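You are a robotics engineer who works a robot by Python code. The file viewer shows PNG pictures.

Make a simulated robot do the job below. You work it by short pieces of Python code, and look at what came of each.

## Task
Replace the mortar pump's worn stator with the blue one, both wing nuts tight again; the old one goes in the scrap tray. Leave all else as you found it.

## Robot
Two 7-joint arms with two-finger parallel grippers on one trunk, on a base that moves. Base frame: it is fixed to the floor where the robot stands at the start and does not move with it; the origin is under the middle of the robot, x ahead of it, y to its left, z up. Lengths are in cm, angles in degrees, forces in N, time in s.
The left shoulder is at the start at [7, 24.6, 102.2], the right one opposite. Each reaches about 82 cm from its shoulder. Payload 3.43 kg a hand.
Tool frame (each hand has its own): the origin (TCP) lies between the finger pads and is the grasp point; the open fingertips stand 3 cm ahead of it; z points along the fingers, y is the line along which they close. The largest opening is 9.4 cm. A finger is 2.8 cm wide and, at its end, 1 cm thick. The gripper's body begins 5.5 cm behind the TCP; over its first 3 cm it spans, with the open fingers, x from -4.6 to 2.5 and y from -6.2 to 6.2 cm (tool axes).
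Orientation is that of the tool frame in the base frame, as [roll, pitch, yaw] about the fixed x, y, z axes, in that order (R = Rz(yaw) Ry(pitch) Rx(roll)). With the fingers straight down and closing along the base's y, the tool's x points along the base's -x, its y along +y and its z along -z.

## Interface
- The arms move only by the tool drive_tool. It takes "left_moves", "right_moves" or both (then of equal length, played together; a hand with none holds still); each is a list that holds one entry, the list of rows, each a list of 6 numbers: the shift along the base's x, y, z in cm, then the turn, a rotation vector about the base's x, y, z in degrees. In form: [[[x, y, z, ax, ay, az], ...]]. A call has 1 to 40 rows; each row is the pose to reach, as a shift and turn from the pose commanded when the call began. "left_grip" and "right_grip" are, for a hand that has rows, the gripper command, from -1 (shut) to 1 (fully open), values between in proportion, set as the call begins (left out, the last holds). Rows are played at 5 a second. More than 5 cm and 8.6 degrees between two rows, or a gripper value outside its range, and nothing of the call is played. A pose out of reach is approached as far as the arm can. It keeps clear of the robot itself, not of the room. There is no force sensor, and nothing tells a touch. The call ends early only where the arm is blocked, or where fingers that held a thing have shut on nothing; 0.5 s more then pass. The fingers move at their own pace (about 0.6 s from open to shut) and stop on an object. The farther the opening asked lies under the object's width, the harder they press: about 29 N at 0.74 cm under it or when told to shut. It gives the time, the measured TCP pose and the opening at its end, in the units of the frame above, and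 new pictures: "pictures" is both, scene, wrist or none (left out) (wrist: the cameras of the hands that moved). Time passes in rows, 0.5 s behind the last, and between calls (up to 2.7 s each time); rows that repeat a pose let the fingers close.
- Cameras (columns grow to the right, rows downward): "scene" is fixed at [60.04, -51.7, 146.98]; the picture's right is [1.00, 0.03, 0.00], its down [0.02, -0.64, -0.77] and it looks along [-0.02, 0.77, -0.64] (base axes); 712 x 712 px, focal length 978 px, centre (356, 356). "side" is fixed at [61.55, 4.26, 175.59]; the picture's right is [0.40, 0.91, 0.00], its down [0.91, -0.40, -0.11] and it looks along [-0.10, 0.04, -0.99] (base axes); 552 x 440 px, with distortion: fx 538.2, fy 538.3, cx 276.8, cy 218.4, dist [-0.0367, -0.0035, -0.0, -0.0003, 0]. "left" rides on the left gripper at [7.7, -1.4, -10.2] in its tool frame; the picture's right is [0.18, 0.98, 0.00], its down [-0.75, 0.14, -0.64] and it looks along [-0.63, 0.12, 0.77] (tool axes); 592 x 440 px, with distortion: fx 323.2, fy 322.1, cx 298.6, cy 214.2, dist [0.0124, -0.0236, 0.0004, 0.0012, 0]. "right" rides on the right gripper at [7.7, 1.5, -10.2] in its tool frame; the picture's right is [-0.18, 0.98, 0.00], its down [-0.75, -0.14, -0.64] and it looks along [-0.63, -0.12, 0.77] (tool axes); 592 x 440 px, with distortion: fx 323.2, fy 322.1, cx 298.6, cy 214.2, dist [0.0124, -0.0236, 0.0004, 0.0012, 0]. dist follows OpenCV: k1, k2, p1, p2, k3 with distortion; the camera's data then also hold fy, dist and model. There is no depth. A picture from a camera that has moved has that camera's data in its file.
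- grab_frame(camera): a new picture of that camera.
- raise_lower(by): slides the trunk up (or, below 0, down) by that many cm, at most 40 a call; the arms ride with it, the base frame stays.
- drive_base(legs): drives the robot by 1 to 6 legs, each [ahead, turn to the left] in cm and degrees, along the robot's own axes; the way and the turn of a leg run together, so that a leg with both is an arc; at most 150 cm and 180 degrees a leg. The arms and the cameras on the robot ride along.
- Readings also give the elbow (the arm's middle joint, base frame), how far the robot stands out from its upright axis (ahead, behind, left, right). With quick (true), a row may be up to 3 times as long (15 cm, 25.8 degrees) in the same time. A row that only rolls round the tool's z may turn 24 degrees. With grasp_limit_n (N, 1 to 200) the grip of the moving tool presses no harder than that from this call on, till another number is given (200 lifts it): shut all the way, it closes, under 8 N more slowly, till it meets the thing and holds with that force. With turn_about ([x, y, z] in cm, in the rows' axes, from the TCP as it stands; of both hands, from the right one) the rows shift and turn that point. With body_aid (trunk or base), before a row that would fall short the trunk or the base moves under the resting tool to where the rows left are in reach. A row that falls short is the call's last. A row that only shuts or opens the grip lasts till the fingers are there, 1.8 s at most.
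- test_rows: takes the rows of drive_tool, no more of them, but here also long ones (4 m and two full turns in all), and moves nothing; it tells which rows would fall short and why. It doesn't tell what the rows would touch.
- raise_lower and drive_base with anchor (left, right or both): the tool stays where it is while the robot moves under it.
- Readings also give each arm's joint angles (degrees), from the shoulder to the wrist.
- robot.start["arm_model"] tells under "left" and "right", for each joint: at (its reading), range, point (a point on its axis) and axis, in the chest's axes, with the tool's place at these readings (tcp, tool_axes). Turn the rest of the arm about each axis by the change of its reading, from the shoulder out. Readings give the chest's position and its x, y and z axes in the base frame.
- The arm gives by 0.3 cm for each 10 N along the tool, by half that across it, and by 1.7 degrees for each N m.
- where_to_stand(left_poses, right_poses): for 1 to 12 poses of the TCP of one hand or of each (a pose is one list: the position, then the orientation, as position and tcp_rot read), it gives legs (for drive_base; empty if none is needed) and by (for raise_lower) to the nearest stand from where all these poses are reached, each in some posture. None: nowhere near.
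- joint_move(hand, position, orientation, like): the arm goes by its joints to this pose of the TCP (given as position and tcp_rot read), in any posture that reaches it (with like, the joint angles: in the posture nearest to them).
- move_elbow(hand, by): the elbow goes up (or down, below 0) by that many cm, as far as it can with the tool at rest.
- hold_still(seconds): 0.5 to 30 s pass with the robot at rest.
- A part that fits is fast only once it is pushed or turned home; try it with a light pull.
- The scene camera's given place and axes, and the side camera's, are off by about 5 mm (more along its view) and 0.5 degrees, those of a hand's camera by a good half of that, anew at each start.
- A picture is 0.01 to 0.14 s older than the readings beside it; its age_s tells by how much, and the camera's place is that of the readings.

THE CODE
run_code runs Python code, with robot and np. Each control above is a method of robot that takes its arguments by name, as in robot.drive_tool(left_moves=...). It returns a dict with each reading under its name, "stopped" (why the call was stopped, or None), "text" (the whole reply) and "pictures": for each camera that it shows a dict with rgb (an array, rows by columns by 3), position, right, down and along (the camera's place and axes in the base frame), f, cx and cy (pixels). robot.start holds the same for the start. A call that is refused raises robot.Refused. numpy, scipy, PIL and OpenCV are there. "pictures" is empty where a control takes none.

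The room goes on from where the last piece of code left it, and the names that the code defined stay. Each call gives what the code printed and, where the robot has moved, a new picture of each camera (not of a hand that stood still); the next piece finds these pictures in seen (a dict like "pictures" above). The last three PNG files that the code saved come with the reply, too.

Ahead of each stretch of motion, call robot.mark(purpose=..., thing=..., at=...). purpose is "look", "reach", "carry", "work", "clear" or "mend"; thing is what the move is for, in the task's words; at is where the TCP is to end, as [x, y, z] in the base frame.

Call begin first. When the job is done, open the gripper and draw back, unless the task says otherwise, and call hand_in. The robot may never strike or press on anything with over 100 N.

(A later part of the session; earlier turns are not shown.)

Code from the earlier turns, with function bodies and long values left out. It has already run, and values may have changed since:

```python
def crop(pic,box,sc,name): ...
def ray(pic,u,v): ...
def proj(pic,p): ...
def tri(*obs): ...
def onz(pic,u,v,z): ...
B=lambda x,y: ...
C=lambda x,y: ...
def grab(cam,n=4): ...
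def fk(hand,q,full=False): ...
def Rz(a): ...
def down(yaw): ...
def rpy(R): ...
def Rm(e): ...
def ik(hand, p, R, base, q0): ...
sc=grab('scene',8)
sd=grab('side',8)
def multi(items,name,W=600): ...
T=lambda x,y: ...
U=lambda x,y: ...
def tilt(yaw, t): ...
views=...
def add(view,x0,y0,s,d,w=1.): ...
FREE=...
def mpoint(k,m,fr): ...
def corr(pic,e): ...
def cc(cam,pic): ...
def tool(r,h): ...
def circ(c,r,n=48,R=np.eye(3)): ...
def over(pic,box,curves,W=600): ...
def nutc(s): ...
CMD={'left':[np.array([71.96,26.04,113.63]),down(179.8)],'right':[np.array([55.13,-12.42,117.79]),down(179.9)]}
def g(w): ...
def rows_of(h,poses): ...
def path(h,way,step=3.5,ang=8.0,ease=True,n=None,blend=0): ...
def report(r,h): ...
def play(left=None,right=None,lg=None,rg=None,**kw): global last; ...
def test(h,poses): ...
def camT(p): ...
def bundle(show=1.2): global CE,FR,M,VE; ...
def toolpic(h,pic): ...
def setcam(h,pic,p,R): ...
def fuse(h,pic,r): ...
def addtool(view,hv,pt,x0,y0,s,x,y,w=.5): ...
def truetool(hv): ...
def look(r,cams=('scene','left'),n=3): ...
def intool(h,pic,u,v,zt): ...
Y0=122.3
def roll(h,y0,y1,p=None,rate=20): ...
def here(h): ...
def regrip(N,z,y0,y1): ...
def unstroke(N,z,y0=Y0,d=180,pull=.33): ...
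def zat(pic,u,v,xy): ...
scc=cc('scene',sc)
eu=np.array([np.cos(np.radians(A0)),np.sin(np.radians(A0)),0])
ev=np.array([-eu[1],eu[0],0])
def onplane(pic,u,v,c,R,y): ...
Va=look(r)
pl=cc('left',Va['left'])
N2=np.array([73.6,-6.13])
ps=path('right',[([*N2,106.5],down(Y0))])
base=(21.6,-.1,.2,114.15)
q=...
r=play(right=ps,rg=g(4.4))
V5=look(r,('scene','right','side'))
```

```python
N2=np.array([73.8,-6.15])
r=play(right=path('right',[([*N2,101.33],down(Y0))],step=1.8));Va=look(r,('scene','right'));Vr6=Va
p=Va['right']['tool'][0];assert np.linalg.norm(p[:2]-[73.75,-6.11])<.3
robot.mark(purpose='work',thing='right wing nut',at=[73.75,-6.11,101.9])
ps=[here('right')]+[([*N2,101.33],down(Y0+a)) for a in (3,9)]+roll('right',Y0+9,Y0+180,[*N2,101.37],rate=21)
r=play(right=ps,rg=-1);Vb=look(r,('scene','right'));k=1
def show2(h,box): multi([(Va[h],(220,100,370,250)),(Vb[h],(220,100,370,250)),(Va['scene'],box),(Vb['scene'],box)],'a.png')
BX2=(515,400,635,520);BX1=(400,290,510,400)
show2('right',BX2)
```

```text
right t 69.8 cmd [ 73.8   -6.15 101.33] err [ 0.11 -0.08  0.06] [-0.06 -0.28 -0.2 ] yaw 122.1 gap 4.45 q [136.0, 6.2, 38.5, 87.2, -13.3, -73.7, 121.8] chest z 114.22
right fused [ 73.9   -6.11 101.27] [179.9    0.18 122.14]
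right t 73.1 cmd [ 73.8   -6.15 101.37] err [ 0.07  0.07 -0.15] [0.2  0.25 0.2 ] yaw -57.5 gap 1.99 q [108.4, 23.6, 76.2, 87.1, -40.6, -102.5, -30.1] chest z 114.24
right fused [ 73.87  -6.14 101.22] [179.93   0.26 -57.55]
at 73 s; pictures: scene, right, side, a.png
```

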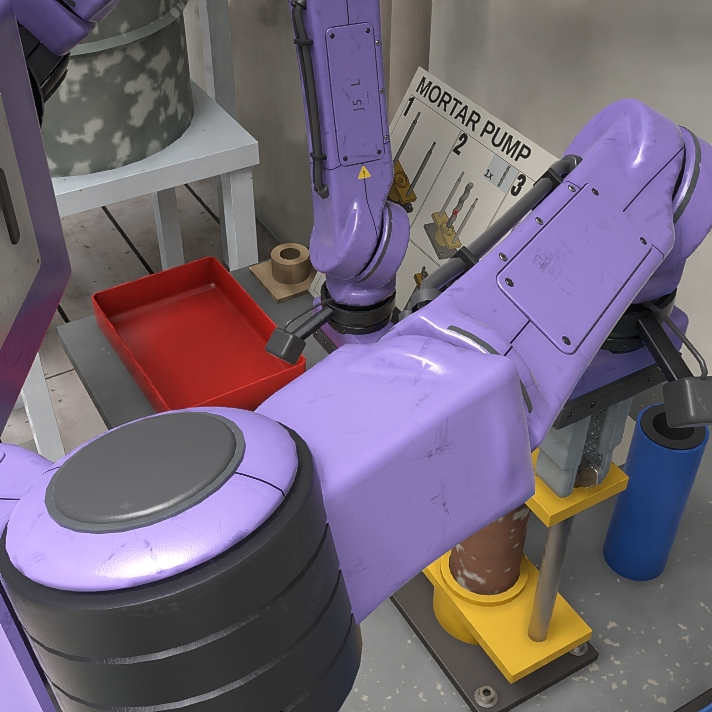

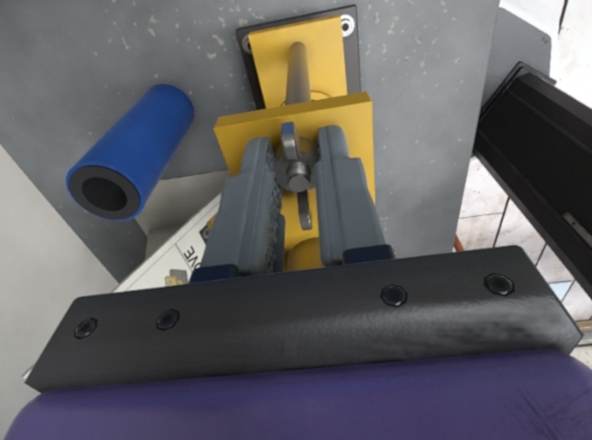

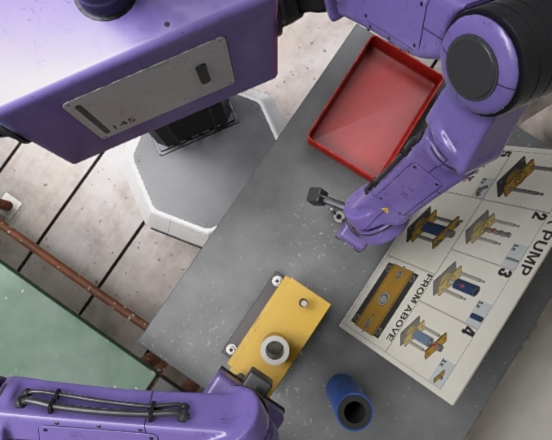

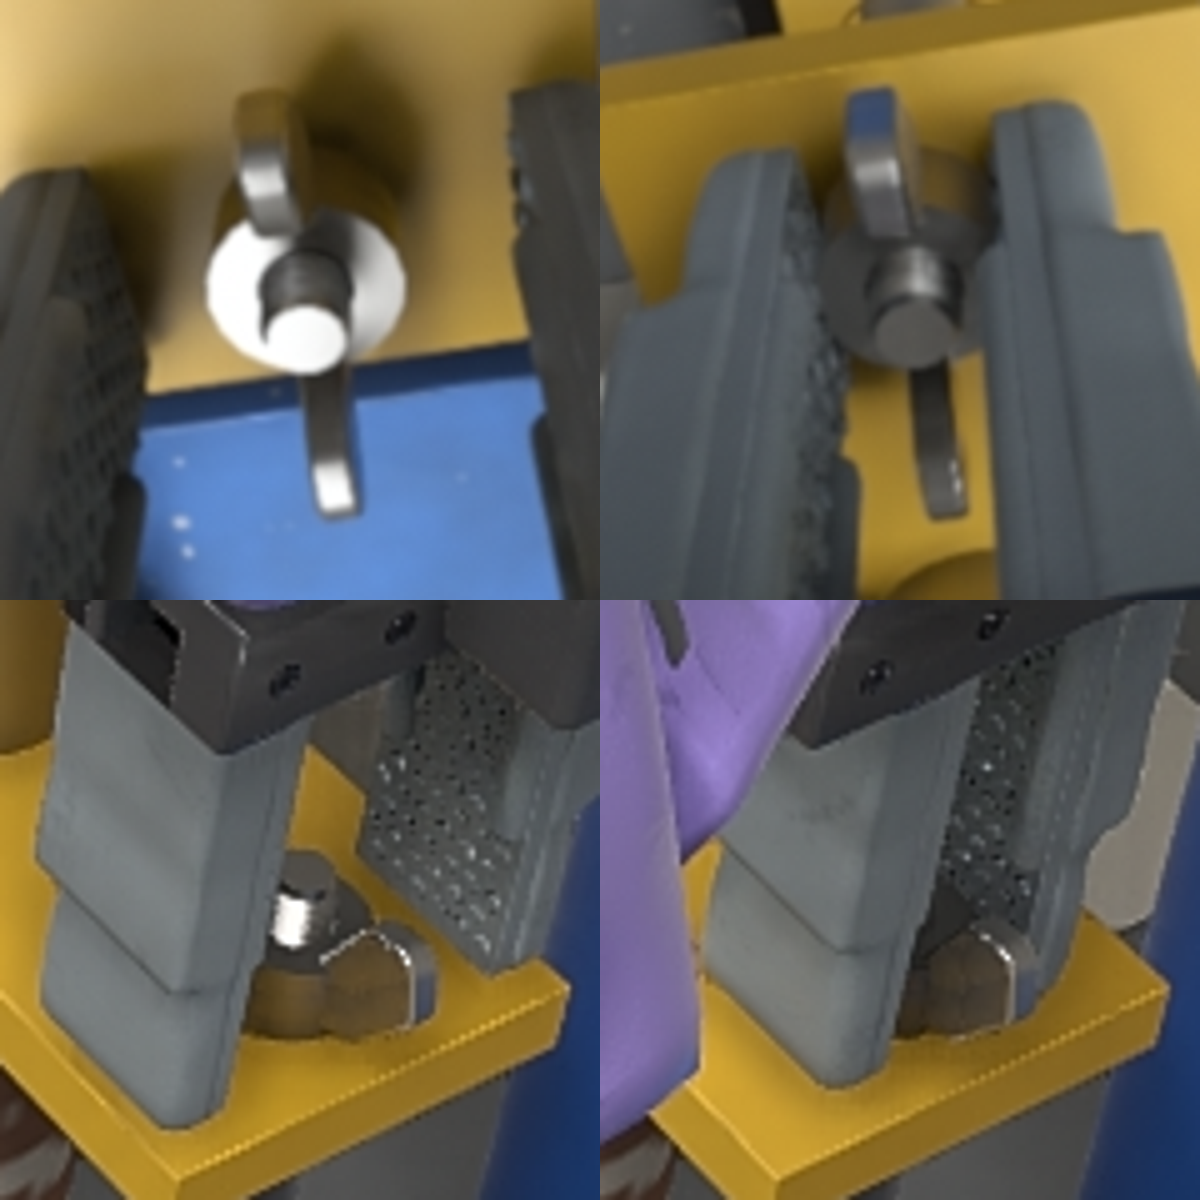

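```python
def pl1(h,ps,grip=None,**kw): return play(**{h:ps,h[0]+'g':grip},**kw)
def regrip(h,N,z,y0,y1): return pl1(h,[here(h)]+roll(h,y0,y1,[*N,z],rate=23.5),g(6.1))
def stroke(h,N,z,y0,y1,zend=None,rate=21):
    ps=[here(h)]+roll(h,y0,y1,[*N,z+.04*np.sign(y1-y0)],rate=rate)
    if zend is not None: ps[-1]=(np.array([*N,zend]),ps[-1][1])
    return pl1(h,ps,-1)
N2=np.array([73.72,-6.15])
for _ in range(4):
    z=101.3+.065*k
    r=regrip('right',N2,z,Y0+180,Y0);Va=look(r,('scene','right'))
    r=stroke('right',N2,z,Y0,Y0+180);Vb=look(r,('scene','right'));k+=1
    assert 1.8<r['right_finger_gap']<2.2
print(k);show2('right',BX2)
```

```text
right t 75.8 cmd [ 73.72  -6.15 101.36] err [ 0.3  -0.03 -0.07] [-0.19  0.12 -0.4 ] yaw 121.9 gap 6.14 q [135.8, 6.5, 38.9, 87.0, -13.5, -74.5, 122.6] chest z 114.22
right fused [ 73.94  -6.21 101.32] [-1.7982e+02  1.0000e-01  1.2188e+02]
right t 78.9 cmd [ 73.72  -6.15 101.4 ] err [-0.08  0.   -0.06] [0.2  0.25 0.4 ] yaw -57.3 gap 1.98 q [107.6, 23.9, 77.6, 87.2, -40.8, -103.7, -29.5] chest z 114.14
right fused [ 73.75  -6.02 101.35] [179.93   0.3  -57.33]
right t 81.7 cmd [ 73.72  -6.15 101.43] err [ 0.19  0.03 -0.06] [ 0.06  0.28 -0.3 ] yaw 122.0 gap 6.04 q [136.0, 6.3, 38.5, 86.9, -12.8, -74.3, 121.9] chest z 114.22
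right fused [ 73.87  -6.08 101.37] [-1.7977e+02 -1.6000e-01  1.2204e+02]
right t 84.6 cmd [ 73.72  -6.15 101.47] err [0.14 0.   0.  ] [ 0.22  0.02 -0.1 ] yaw -57.8 gap 1.99 q [107.5, 24.0, 77.8, 87.3, -41.1, -103.7, -29.0] chest z 114.17
right fused [ 73.83  -6.04 101.46] [-179.88    0.18  -57.8 ]
right t 87.4 cmd [ 73.72  -6.15 101.49] err [ 0.15 -0.04 -0.12] [-0.11  0.17 -0.2 ] yaw 122.1 gap 6.08 q [135.7, 6.7, 38.9, 87.1, -13.5, -74.5, 122.3] chest z 114.28
right fused [ 73.9   -6.17 101.28] [-1.7973e+02 -2.0000e-02  1.2210e+02]
right t 90.5 cmd [ 73.72  -6.15 101.54] err [ 0.02  0.12 -0.14] [0.23 0.38 0.3 ] yaw -57.4 gap 1.97 q [107.3, 24.1, 77.8, 87.1, -40.9, -103.9, -29.5] chest z 114.26
right fused [ 73.81  -6.06 101.41] [179.82   0.41 -57.41]
right t 93.3 cmd [ 73.72  -6.15 101.56] err [ 0.19  0.03 -0.07] [-0.14  0.03 -0.2 ] yaw 122.1 gap 6.05 q [135.2, 7.1, 39.8, 86.9, -14.5, -75.0, 123.2] chest z 114.21
right fused [ 73.95  -6.12 101.47] [-1.7986e+02  7.0000e-02  1.2206e+02]
right t 96.4 cmd [ 73.72  -6.15 101.6 ] err [-0.06  0.15 -0.  ] [ 0.19 -0.11  0.5 ] yaw -57.2 gap 1.96 q [107.1, 24.2, 78.4, 87.4, -41.4, -104.3, -29.0] chest z 114.35
right fused [ 73.81  -6.04 101.54] [-1.7983e+02  9.0000e-02 -5.7310e+01]
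5
at 96 s; pictures: scene, side, a.png
```

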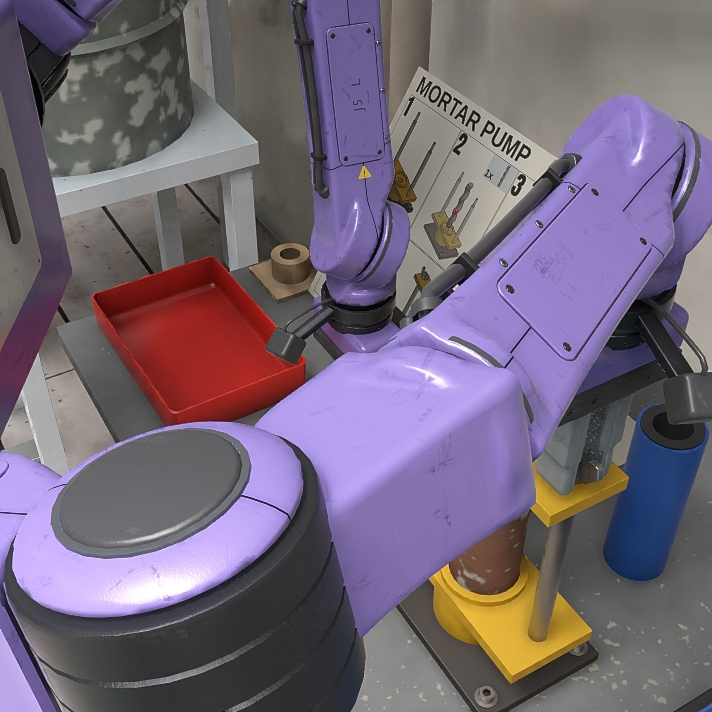

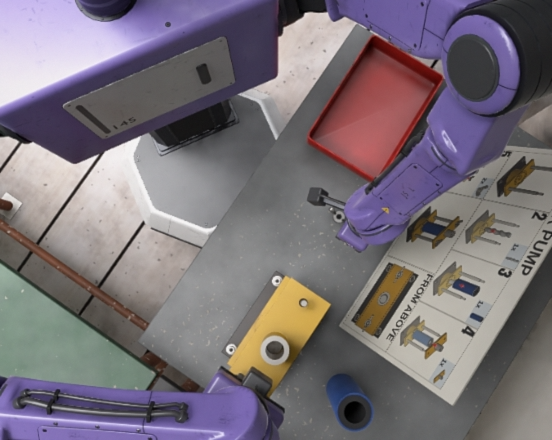

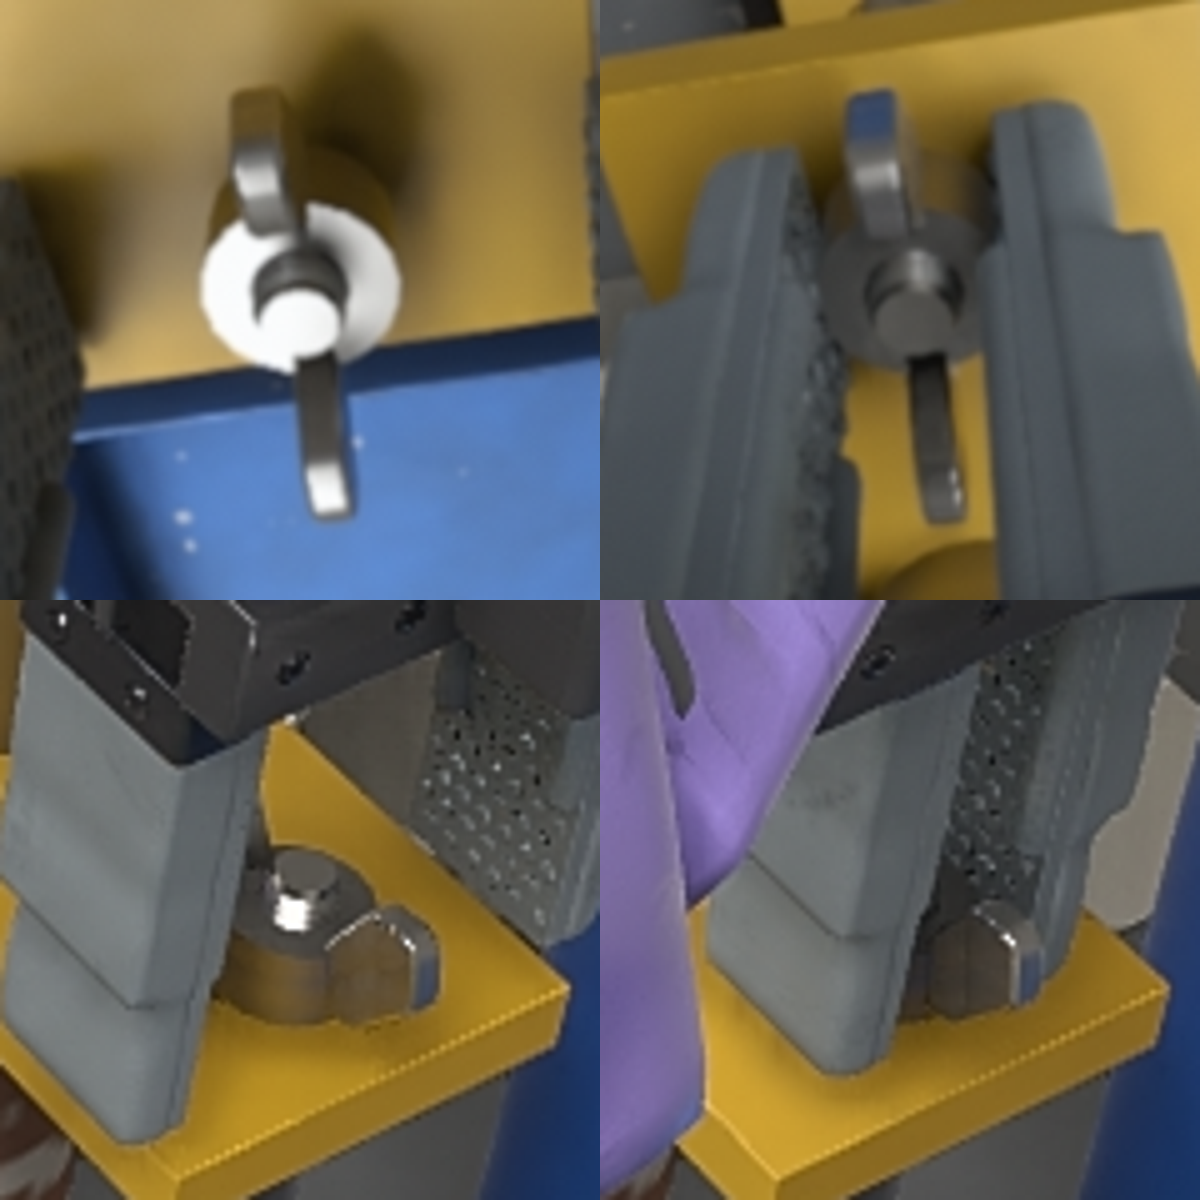

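```python
N2=np.array([73.62,-6.17])
for _ in range(4):
    z=101.6
    r=regrip('right',N2,z,Y0+180,Y0);Va=look(r,('scene','right'))
    r=stroke('right',N2,z,Y0,Y0+180,zend=z+.5 if k>=7 else None);Vb=look(r,('scene','right'));k+=1
    assert 1.8<r['right_finger_gap']<2.2
    lag=Vb['right']['tool'][0][2]-CMD['right'][0][2];print(k,'lag',lag)
    if k>=8 and lag>-.28: break
show2('right',BX2)
```

```text
right t 99.3 cmd [ 73.62  -6.17 101.6 ] err [ 0.17 -0.04 -0.03] [-0.14  0.03 -0.1 ] yaw 122.2 gap 6.15 q [135.9, 7.0, 39.5, 87.3, -13.9, -75.0, 122.9] chest z 114.16
right fused [ 73.8   -6.18 101.56] [-1.7989e+02  8.0000e-02  1.2217e+02]
right t 102.2 cmd [ 73.62  -6.17 101.64] err [0.15 0.13 0.06] [ 0.41 -0.09  0.3 ] yaw -57.4 gap 1.98 q [107.8, 24.3, 77.8, 87.6, -41.0, -103.7, -29.4] chest z 114.29
right fused [ 73.8   -6.13 101.7 ] [-179.76    0.24  -57.34]
6 lag 0.05904459396602135
right t 105.0 cmd [ 73.62  -6.17 101.6 ] err [0.13 0.09 0.03] [-0.11  0.17 -0.4 ] yaw 121.9 gap 6.1 q [135.3, 7.5, 40.2, 87.1, -14.8, -75.5, 123.9] chest z 114.17
right fused [ 73.79  -6.05 101.52] [-1.7981e+02  4.0000e-02  1.2191e+02]
right t 108.1 cmd [ 73.62  -6.17 101.64] err [0.09 0.15 0.13] [0.17 0.11 0.2 ] yaw -57.5 gap 1.98 q [107.1, 24.3, 78.6, 87.5, -41.2, -104.4, -28.7] chest z 114.29
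right fused [ 73.77  -6.05 101.67] [-179.91    0.24  -57.58]
7 lag 0.02619256469135678
right t 111.0 cmd [ 73.62  -6.17 101.6 ] err [ 0.17  0.04 -0.11] [-0.05  0.08 -0.1 ] yaw 122.2 gap 6.04 q [135.4, 7.3, 39.9, 87.4, -14.6, -75.0, 123.4] chest z 114.26
right fused [ 73.76  -6.11 101.45] [-179.87    0.    122.18]
right t 114.3 cmd [ 73.62  -6.17 102.1 ] err [ 0.19  0.12 -0.55] [0.17 0.11 0.4 ] yaw -57.3 gap 2.0 q [107.2, 24.4, 78.6, 87.7, -41.2, -104.7, -28.7] chest z 114.17
right fused [ 73.88  -6.07 101.49] [ 1.7993e+02  1.6000e-01 -5.7310e+01]
8 lag -0.6084602568403312
right t 117.3 cmd [ 73.62  -6.17 101.6 ] err [ 0.26 -0.09 -0.09] [-0.14  0.03 -0.2 ] yaw 122.1 gap 6.05 q [135.4, 7.7, 40.0, 87.5, -14.9, -75.0, 123.5] chest z 114.21
right fused [ 73.79  -6.23 101.53] [-1.7987e+02  7.0000e-02  1.2213e+02]
right t 120.4 cmd [ 73.62  -6.17 102.1 ] err [ 0.14  0.04 -0.15] [0.2  0.25 0.2 ] yaw -57.5 gap 2.01 q [107.5, 24.3, 78.4, 87.4, -40.6, -104.7, -28.8] chest z 114.3
right fused [ 73.85  -6.15 101.88] [179.99   0.31 -57.52]
9 lag -0.2169101569673728
at 120 s; pictures: scene, right, side, a.png
```

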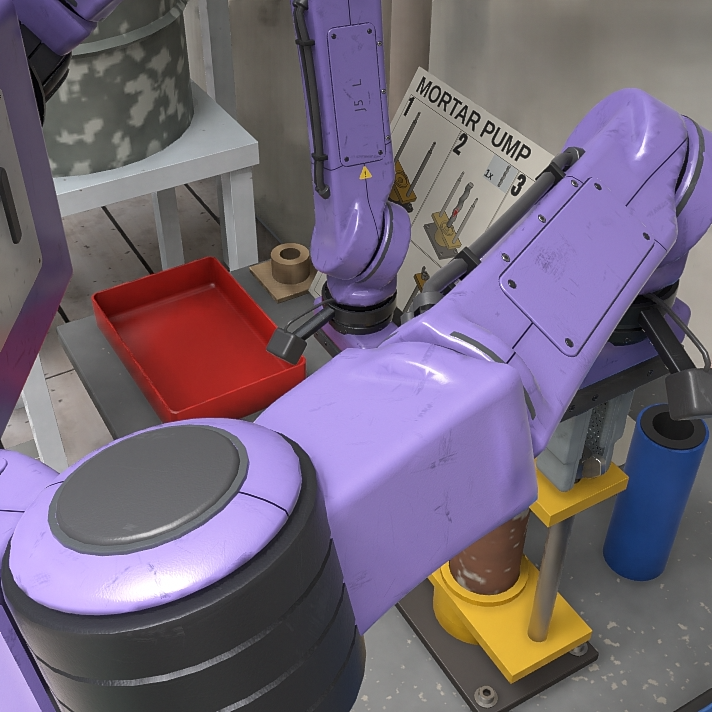

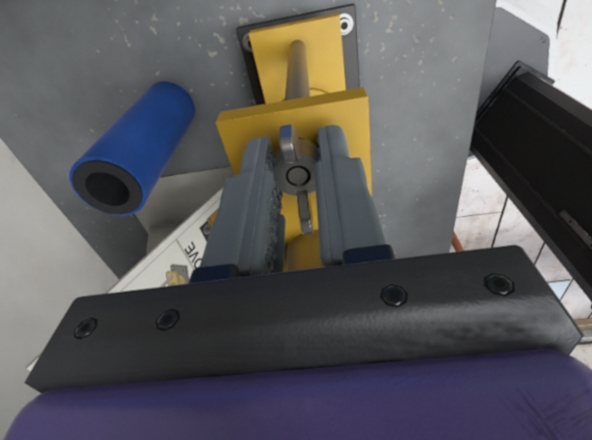

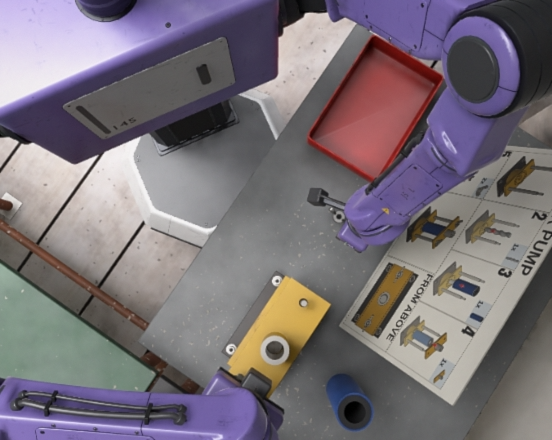

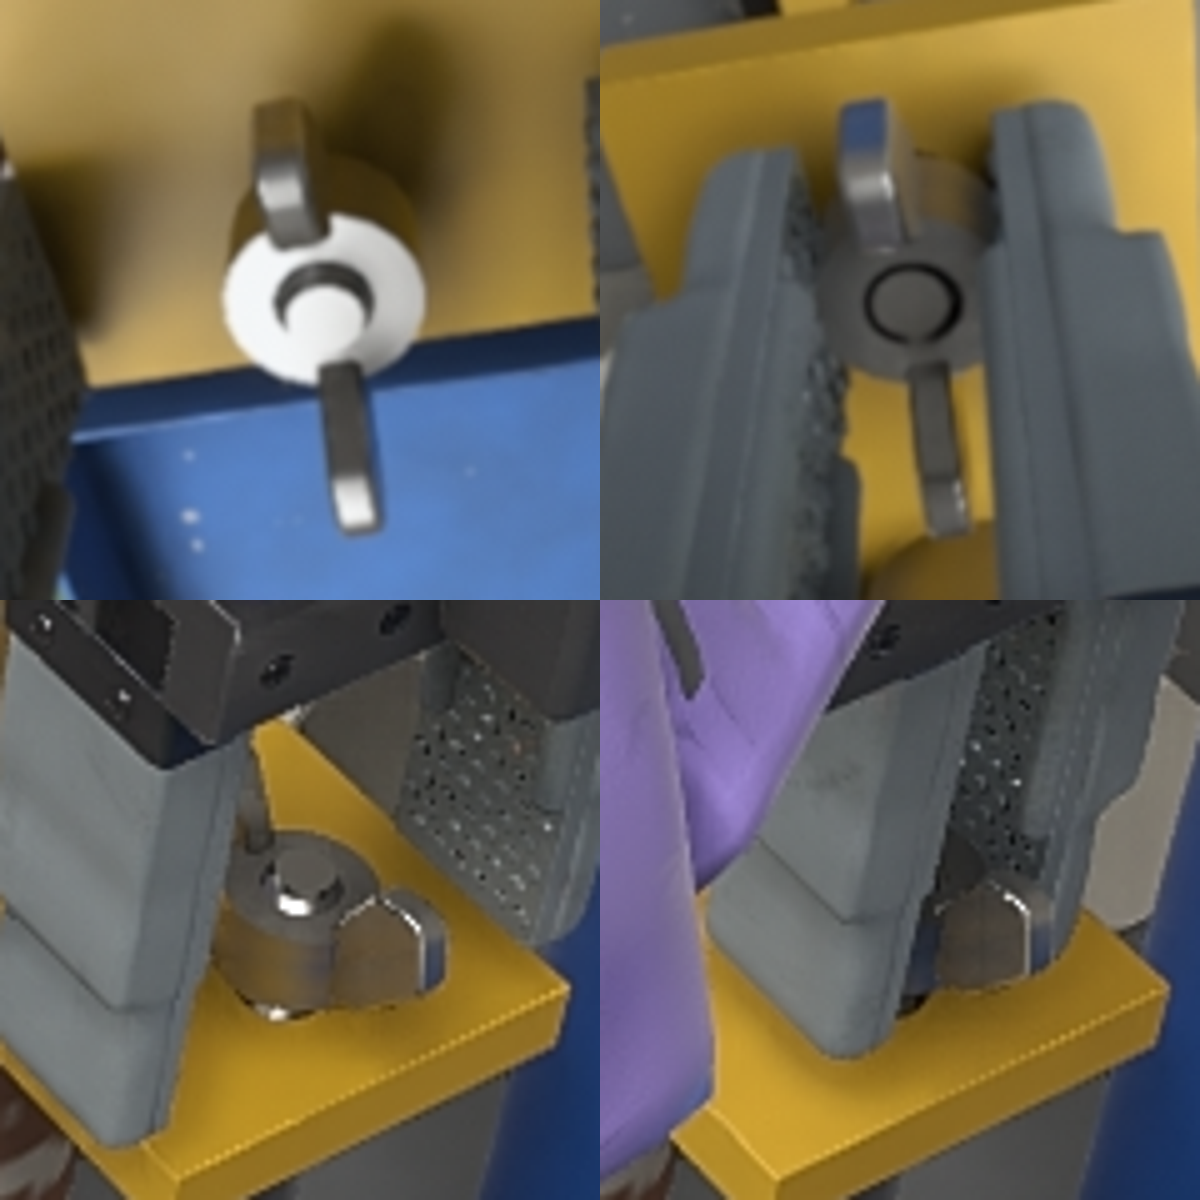

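```python
Vfree2=Vb
T2=(46.3*eu-35*ev)[:2];print(T2)
robot.mark(purpose='carry',thing='right wing nut',at=[*T2,76.9])
N2=np.array([73.67,-6.14])
r=play(right=[([*N2,z],down(Y0+180)) for z in (102.5,103.2,104.0)]);Va=look(r,('scene','right'));Voff2=Va
multi([(Vb['right'],(220,100,370,250)),(Va['right'],(220,100,370,250)),(Vb['scene'],BX2),(Va['scene'],BX2)],'a.png')
ps=path('right',[([*N2,105.5],down(Y0+180)),([63,-9,105],down(Y0+180)),([*T2,99],down(Y0+180)),([*T2,82],down(Y0+180))],step=2.8,blend=1)
print(len(ps));test('right',ps+[([*T2,76.8],down(Y0+180))])
```

```text
[57.80204654 -5.25484689]
right t 121.5 cmd [ 73.67  -6.14 104.  ] err [ 0.22 -0.03 -0.1 ] [0.2  0.24 0.  ] yaw -57.7 gap 2.01 q [109.1, 23.9, 79.5, 86.2, -37.9, -107.6, -27.5] chest z 114.28
right fused [ 73.92  -6.16 103.86] [179.95   0.25 -57.8 ]
15
every row is in reach
at 121 s; pictures: scene, right, side, a.png
```

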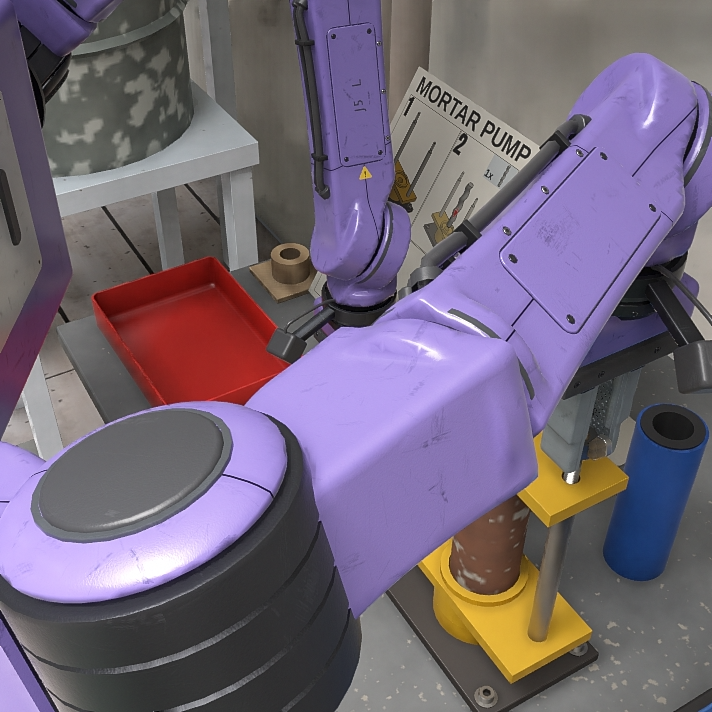

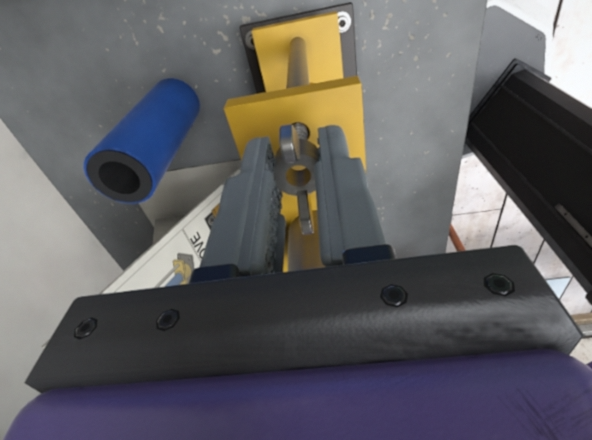

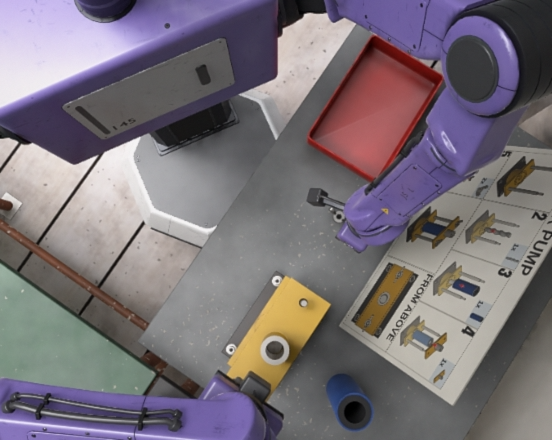

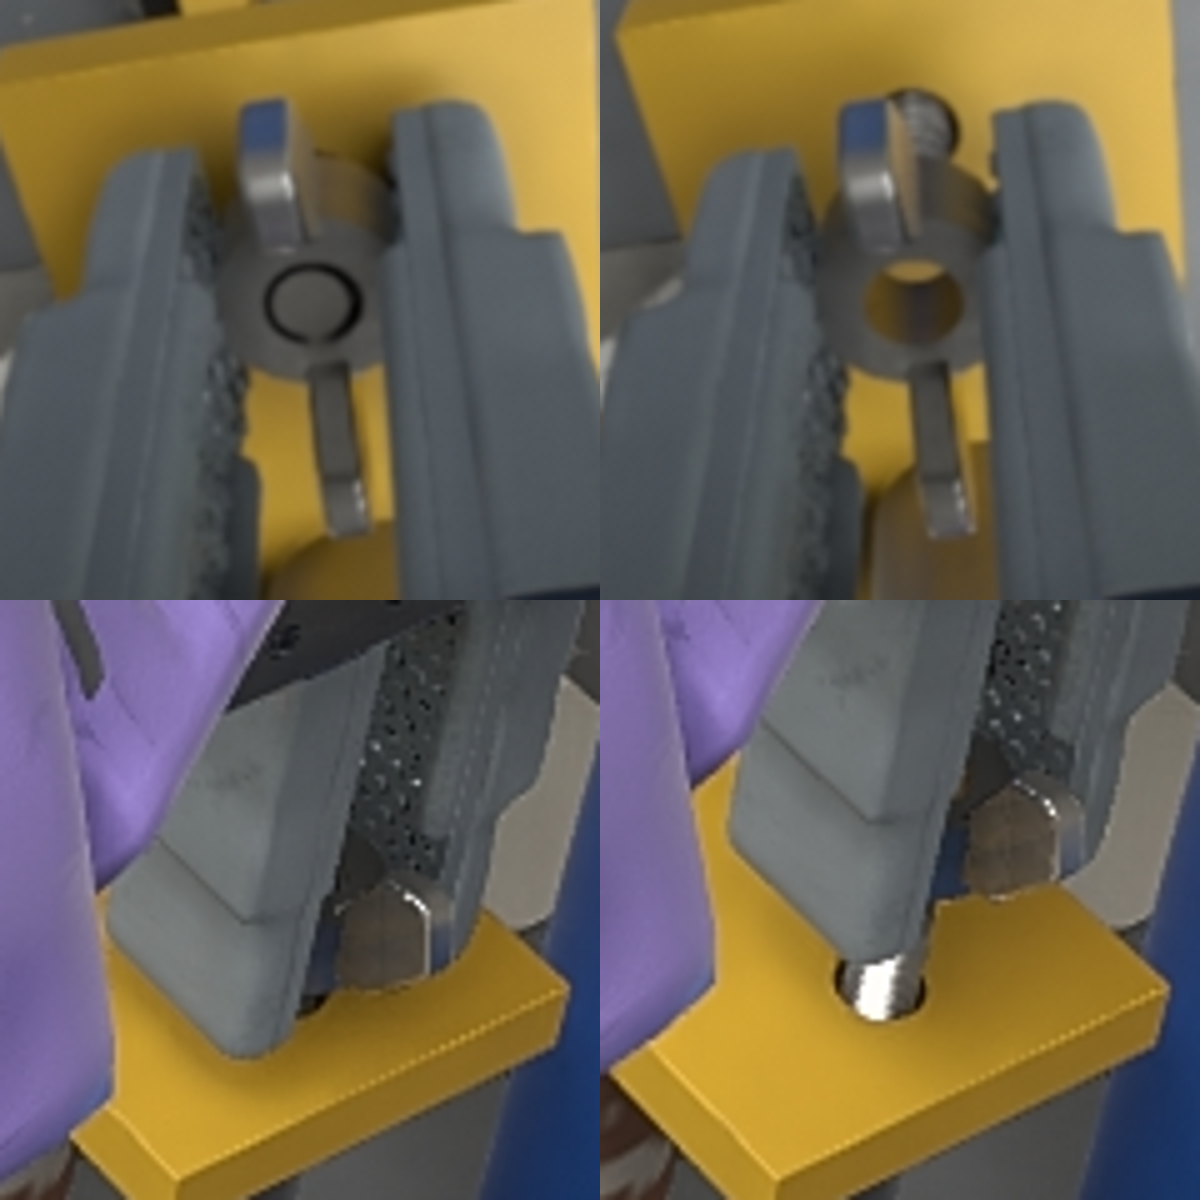

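```python
ps=path('right',[([*N2,105.5],down(Y0+180)),([63,-9,105],down(Y0+180)),([*T2,99],down(Y0+180)),([*T2,80],down(Y0+180))],step=2.6,blend=1)+[([*T2,79],down(Y0+180)),([*T2,78.3],down(Y0+180))]
r=play(right=ps);Vb=look(r,('scene','right'))
uv=proj(scc,[*T2,75]);BT2=(int(uv[0]-55),int(uv[1]-75),int(uv[0]+55),int(uv[1]+35))
multi([(Va['right'],(220,100,370,250)),(Vb['right'],(220,100,370,250)),(Vb['scene'],BT2),(Vb['scene'],BX2)],'a.png')
```

```text
right t 125.6 cmd [57.8  -5.25 78.3 ] err [ 0.05 -0.05  0.03] [ 0.25  0.16 -0.1 ] yaw -57.8 gap 2.01 q [87.0, 27.2, 63.7, 114.2, -82.5, -78.0, -9.6] chest z 114.13
right fused [57.95 -5.28 78.25] [179.99   0.25 -57.85]
at 126 s; pictures: scene, right, side, a.png
```

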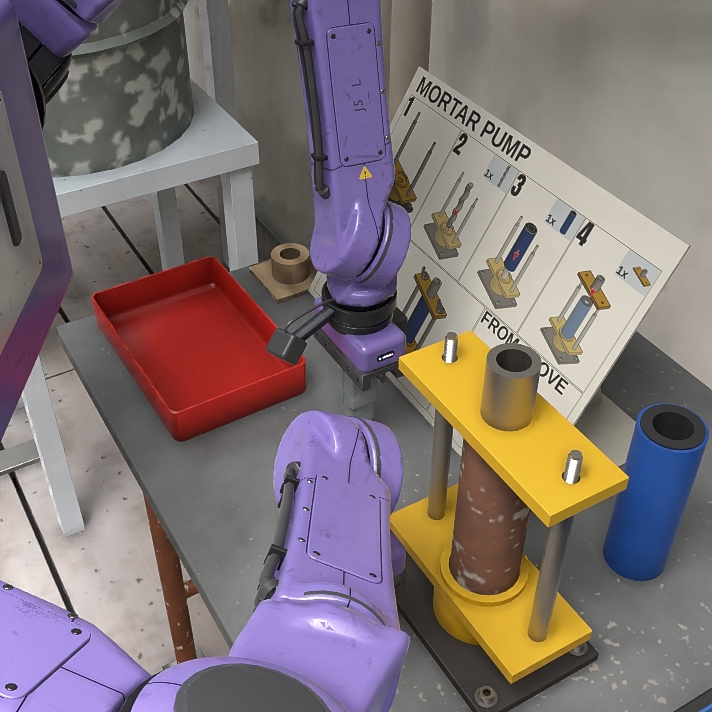

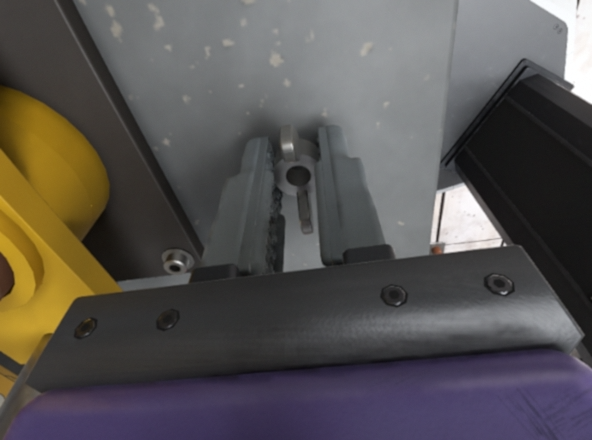

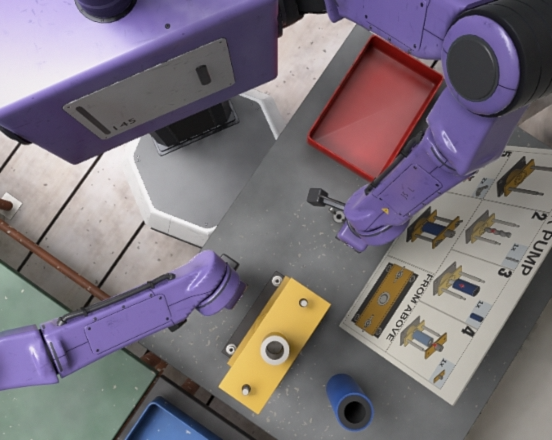

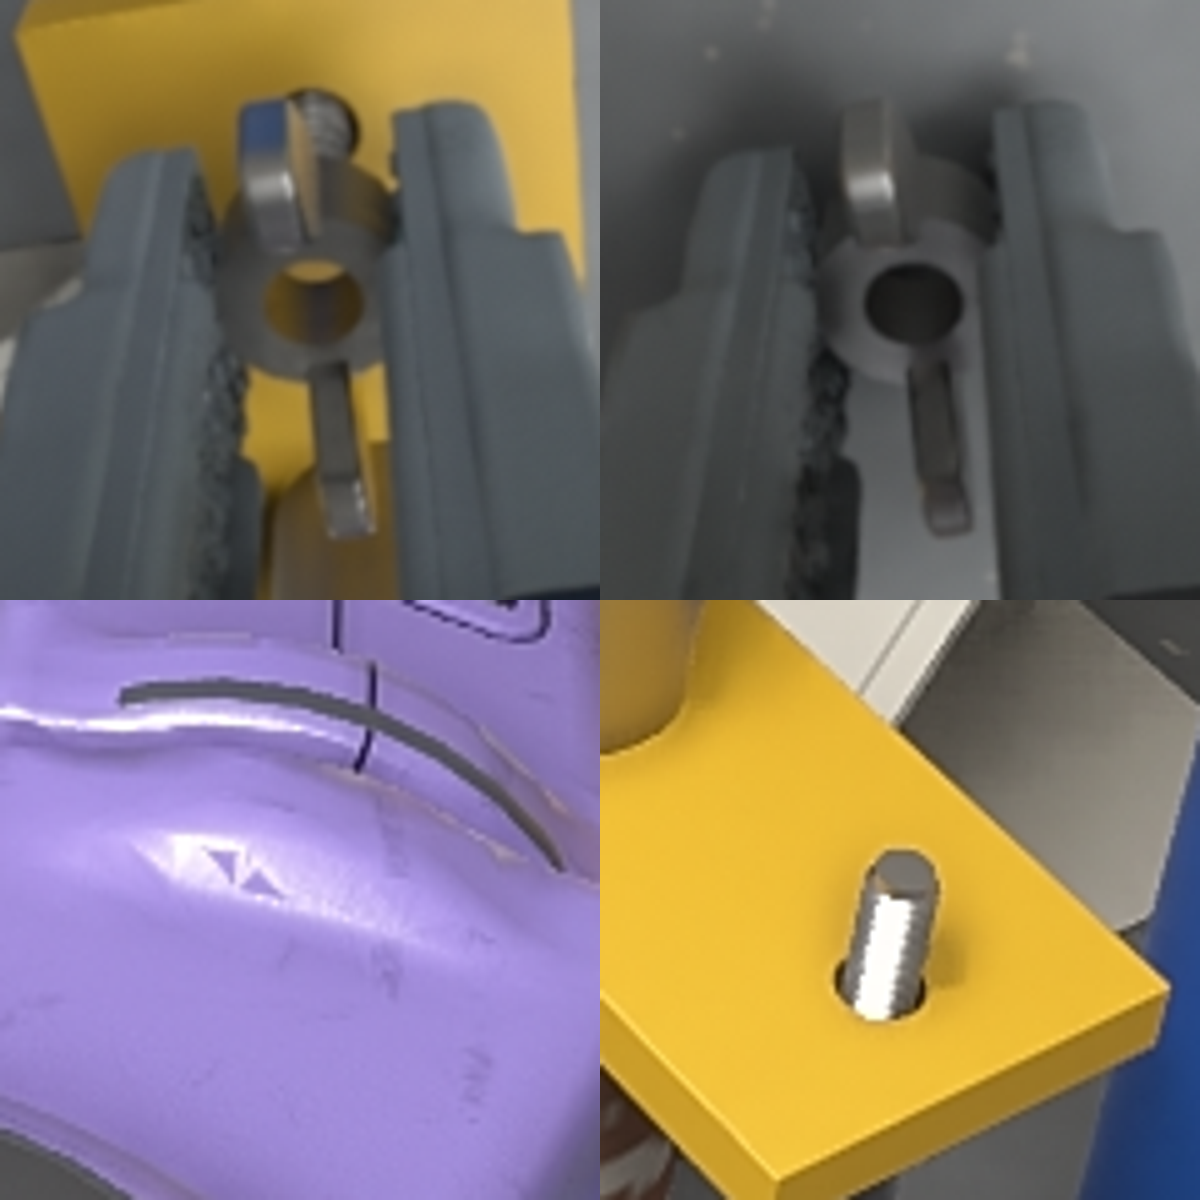

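```python
r=play(right=[([*T2,z],down(Y0+180)) for z in (77.5,77.05,76.85)]);Vput2=look(r,('right',))
C0=np.array([M['cx'],M['cy']]);YF=M['ang']+180
F=C0-[.13,0]
robot.mark(purpose='reach',thing='top flange',at=[*C0,101.6])
ps=[here('right')]+path('right',[([*T2,81],down(Y0+180)),([*T2,104],down(245)),([62,-3.5,108.5],down(232)),([*F,107.5],down(YF))],blend=1)
test('right',ps+[([*F,101.6],down(YF))])
r=play(right=ps,rg=g(5.8));V7=look(r,('scene','right','side'))
crop(V7['right'],(100,0,500,260),3,'a.png');multi([(V7['scene'],(400,250,650,500)),(V7['scene'],BT2)],'b.png')
```

```text
right t 126.4 cmd [57.8  -5.25 76.85] err [ 0.11 -0.11  0.24] [ 0.22  0.02 -0.1 ] yaw -57.8 gap 2.01 q [84.5, 26.8, 63.9, 112.7, -84.6, -77.8, -9.8] chest z 114.15
right fused [57.98 -5.29 77.01] [-1.7991e+02  1.4000e-01 -5.7850e+01]
every row is in reach
right t 130.2 cmd [ 6.982e+01 -1.000e-02  1.075e+02] err [ 0.27 -0.11  0.  ] [0.22 0.02 0.05] yaw -148.0 gap 5.79 q [125.6, 12.8, 66.9, 85.8, -24.4, -96.9, 60.0] chest z 114.21
right fused [ 70.02  -0.13 107.5 ] [ 1.7988e+02  6.0000e-02 -1.4801e+02]
at 130 s; pictures: scene, right, side, a.png, b.png
```

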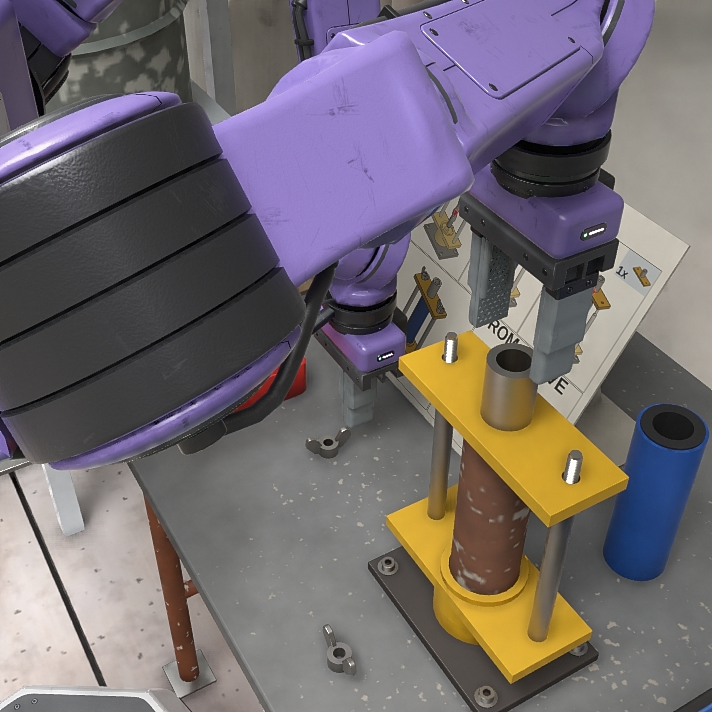

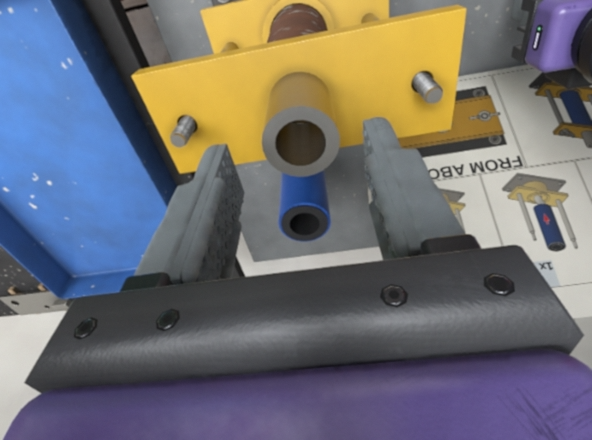

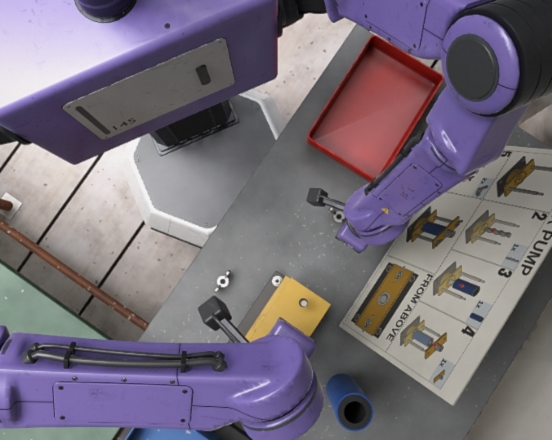

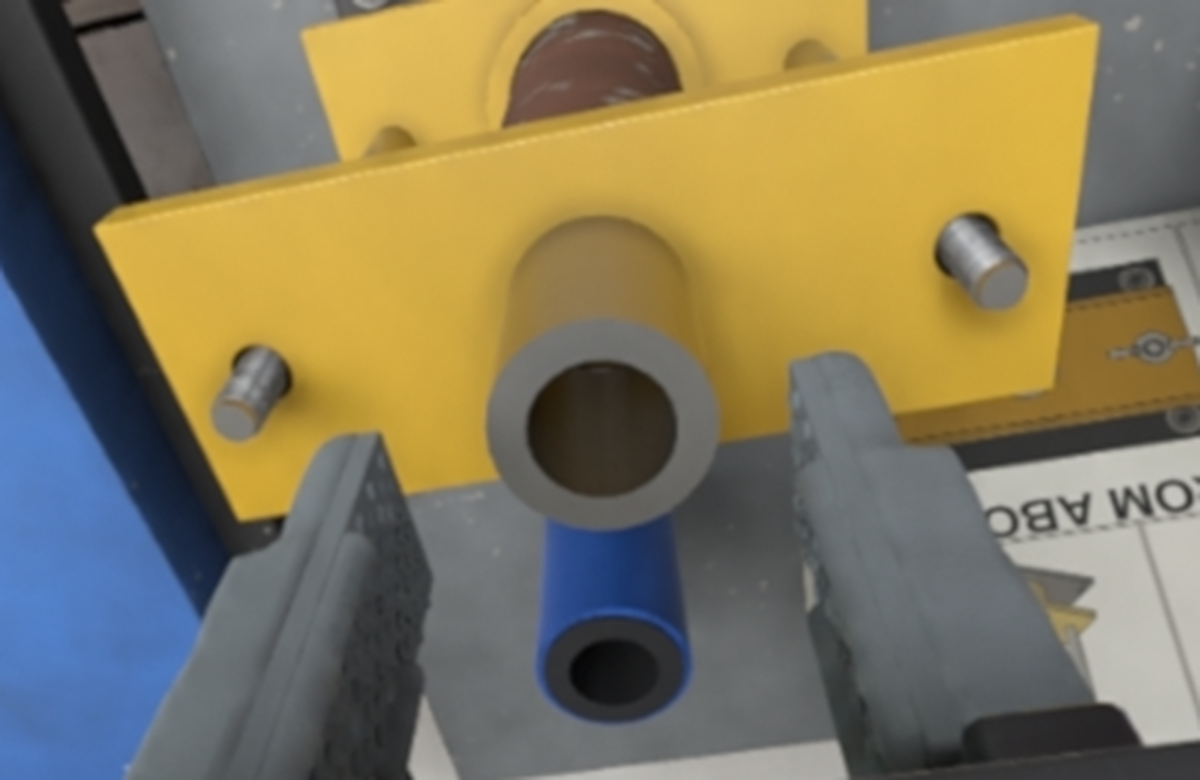

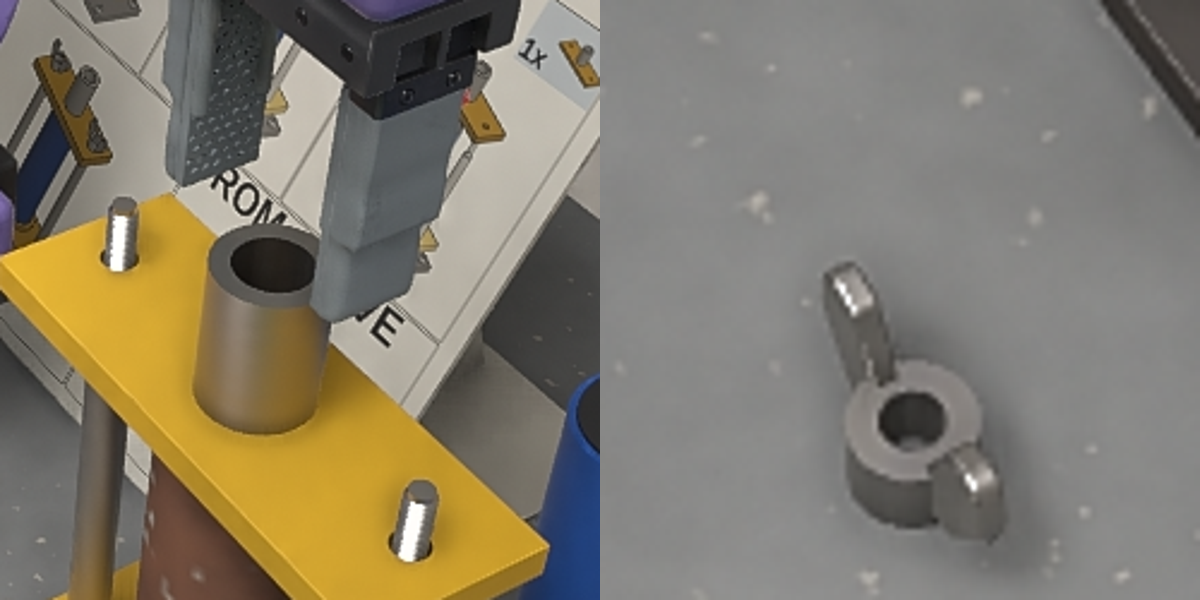

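```python
views['R7']=('right',V7['right'])
add('R7',100,0,3,{'stud1':(1002,287),'stud2':(233,421),'outlet':(603,427),'fl_a':(1100,26),'fl_b':(1053,388),'fl_c':(240,522),'fl_d':(94,229),'low_d':(303,37),'blue':(613,671)})
bundle(.9);print(truetool('R7'))
def vw(v): return corr(views[v][1],CE[views[v][0]]+VE[v])
scc=cc('scene',sc);sdc=cc('side',sd)
print('green',tri((sdc,627/4-.5,240+537/4-.5),(vw('R5'),150+253/4,598/4),(vw('R0'),140+558/4,80+755/4)))
print('box',onz(vw('R1'),38,178,73.8),onz(vw('R1'),0,262,73.8),onz(vw('R5'),66,297,73.8),onz(vw('R5'),8,291,73.8))
print('nut2',tri((scc,BT2[0]+(912-600)*110/600-.5,BT2[1]+421*110/600-.5),(sdc,222.5,281.5)))
```

```text
scene [ 0.15 -0.1  -0.05 -0.5   0.25 -0.15] [0.09 0.12 0.13 0.08 0.07 0.07]
side [-0.15 -0.18  0.05  0.12  0.01  0.4 ] [0.13 0.13 0.14 0.08 0.08 0.09]
left [ 0.06  0.08  0.07 -0.33  0.43 -0.25] [0.03 0.04 0.05 0.09 0.09 0.08]
right [-0.06  0.01  0.31 -0.27  0.08 -0.03] [0.02 0.05 0.06 0.08 0.08 0.09]
{'cx': (69.93, 0.04), 'cy': (-0.03, 0.04), 'ang': (31.9, 0.1), 's': (7.2, 0.02), 'zs': (100.31, 0.05), 'zo': (103.12, 0.06), 'fw': (3.4, 0.01), 'fl': (9.2, 0.02), 'zf': (98.1, 0.05), 'zl': (79.79, 0.08), 'bw': (4.75, 0.02), 'bl': (7.51, 0.02), 'zb': (75.64, 0.09), 'pw': (5.93, 0.02), 'pl': (8.97, 0.03), 'zp': (74.68, 0.1), 'dx': (-0.0, 0.01), 'dy': (-0.01, 0.01), 'da': (-0.03, 0.07), 'lw': (4.02, 0.02), 'll': (9.19, 0.02), 'fo': (0.11, 0.01)}
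{'blue': array([84.95,  6.55, 90.83]), 'bTR': array([ 87.03,  18.85, 100.35]), 'hold': array([49.53, 50.01, 77.47]), 'h1': array([48.32, 44.5 , 74.26]), 'h2': array([44.03, 51.36, 74.26]), 'bBL': array([51.99, 46.7 , 74.19]), 'bBR': array([74.2 , 10.93, 74.34]), 'bO': array([72.44, 19.69, 79.96]), 'tc': array([ 61.64, -24.36,  73.71])}
rms 0.3248737252739955
('L1', 'fl_a') [-0.3  1.1]
('R7', 'outlet') [-0.5  1.1]
('R7', 'fl_a') [-0.7 -0.7]
('R7', 'low_d') [-0.2 -1. ]
tool pts [[-0.3, -0.1], [-0.1, -0.0], [-0.2, -0.1], [0.1, -0.2], [0.7, -0.2], [-0.0, -0.0], [0.4, -0.1], [-0.2, -0.1], [0.1, -0.1], [0.6, -0.0], [0.1, -0.2], [-0.2, 0.1], [-0.6, -0.1], [-0.2, -0.0], [-0.2, -0.2]]
{'L0': [-0.0, 0.06, -0.06, -0.01, 0.01, -0.03], 'R0': [-0.04, 0.05, -0.01, -0.05, -0.04, 0.01], 'L1': [0.05, 0.02, 0.03, -0.05, 0.08, 0.03], 'R1': [0.01, 0.06, -0.0, -0.08, 0.02, 0.01], 'L2': [0.04, 0.02, 0.01, 0.02, 0.01, -0.01], 'R2': [0.04, 0.01, -0.02, 0.01, 0.01, -0.01], 'L3': [-0.1, -0.06, 0.03, 0.02, -0.04, 0.0], 'L4': [-0.06, -0.05, 0.05, -0.0, -0.06, -0.0], 'R5': [-0.02, 0.02, 0.05, -0.0, -0.02, -0.0], 'R7': [0.02, 0.01, 0.03, 0.06, 0.04, -0.0]}
studs [ 66.13   6.08 100.31] [ 73.73  -6.14 100.31]
(array([ 7.0020e+01, -9.0000e-02,  1.0747e+02]), array([ 1.7984e+02,  1.0000e-02, -1.4798e+02]))
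green (array([ 68.1 , -21.96,  79.43]), [0.09, 0.05, 0.11])
box [ 52.39 -68.69  73.8 ] [ 73.15 -96.16  73.8 ] [ 45.14 -73.73  73.8 ] [ 33.17 -76.27  73.8 ]
nut2 (array([57.92, -5.39, 75.18]), [0.04, 0.04])
at 130 s; pictures: none, as the robot has not moved
```

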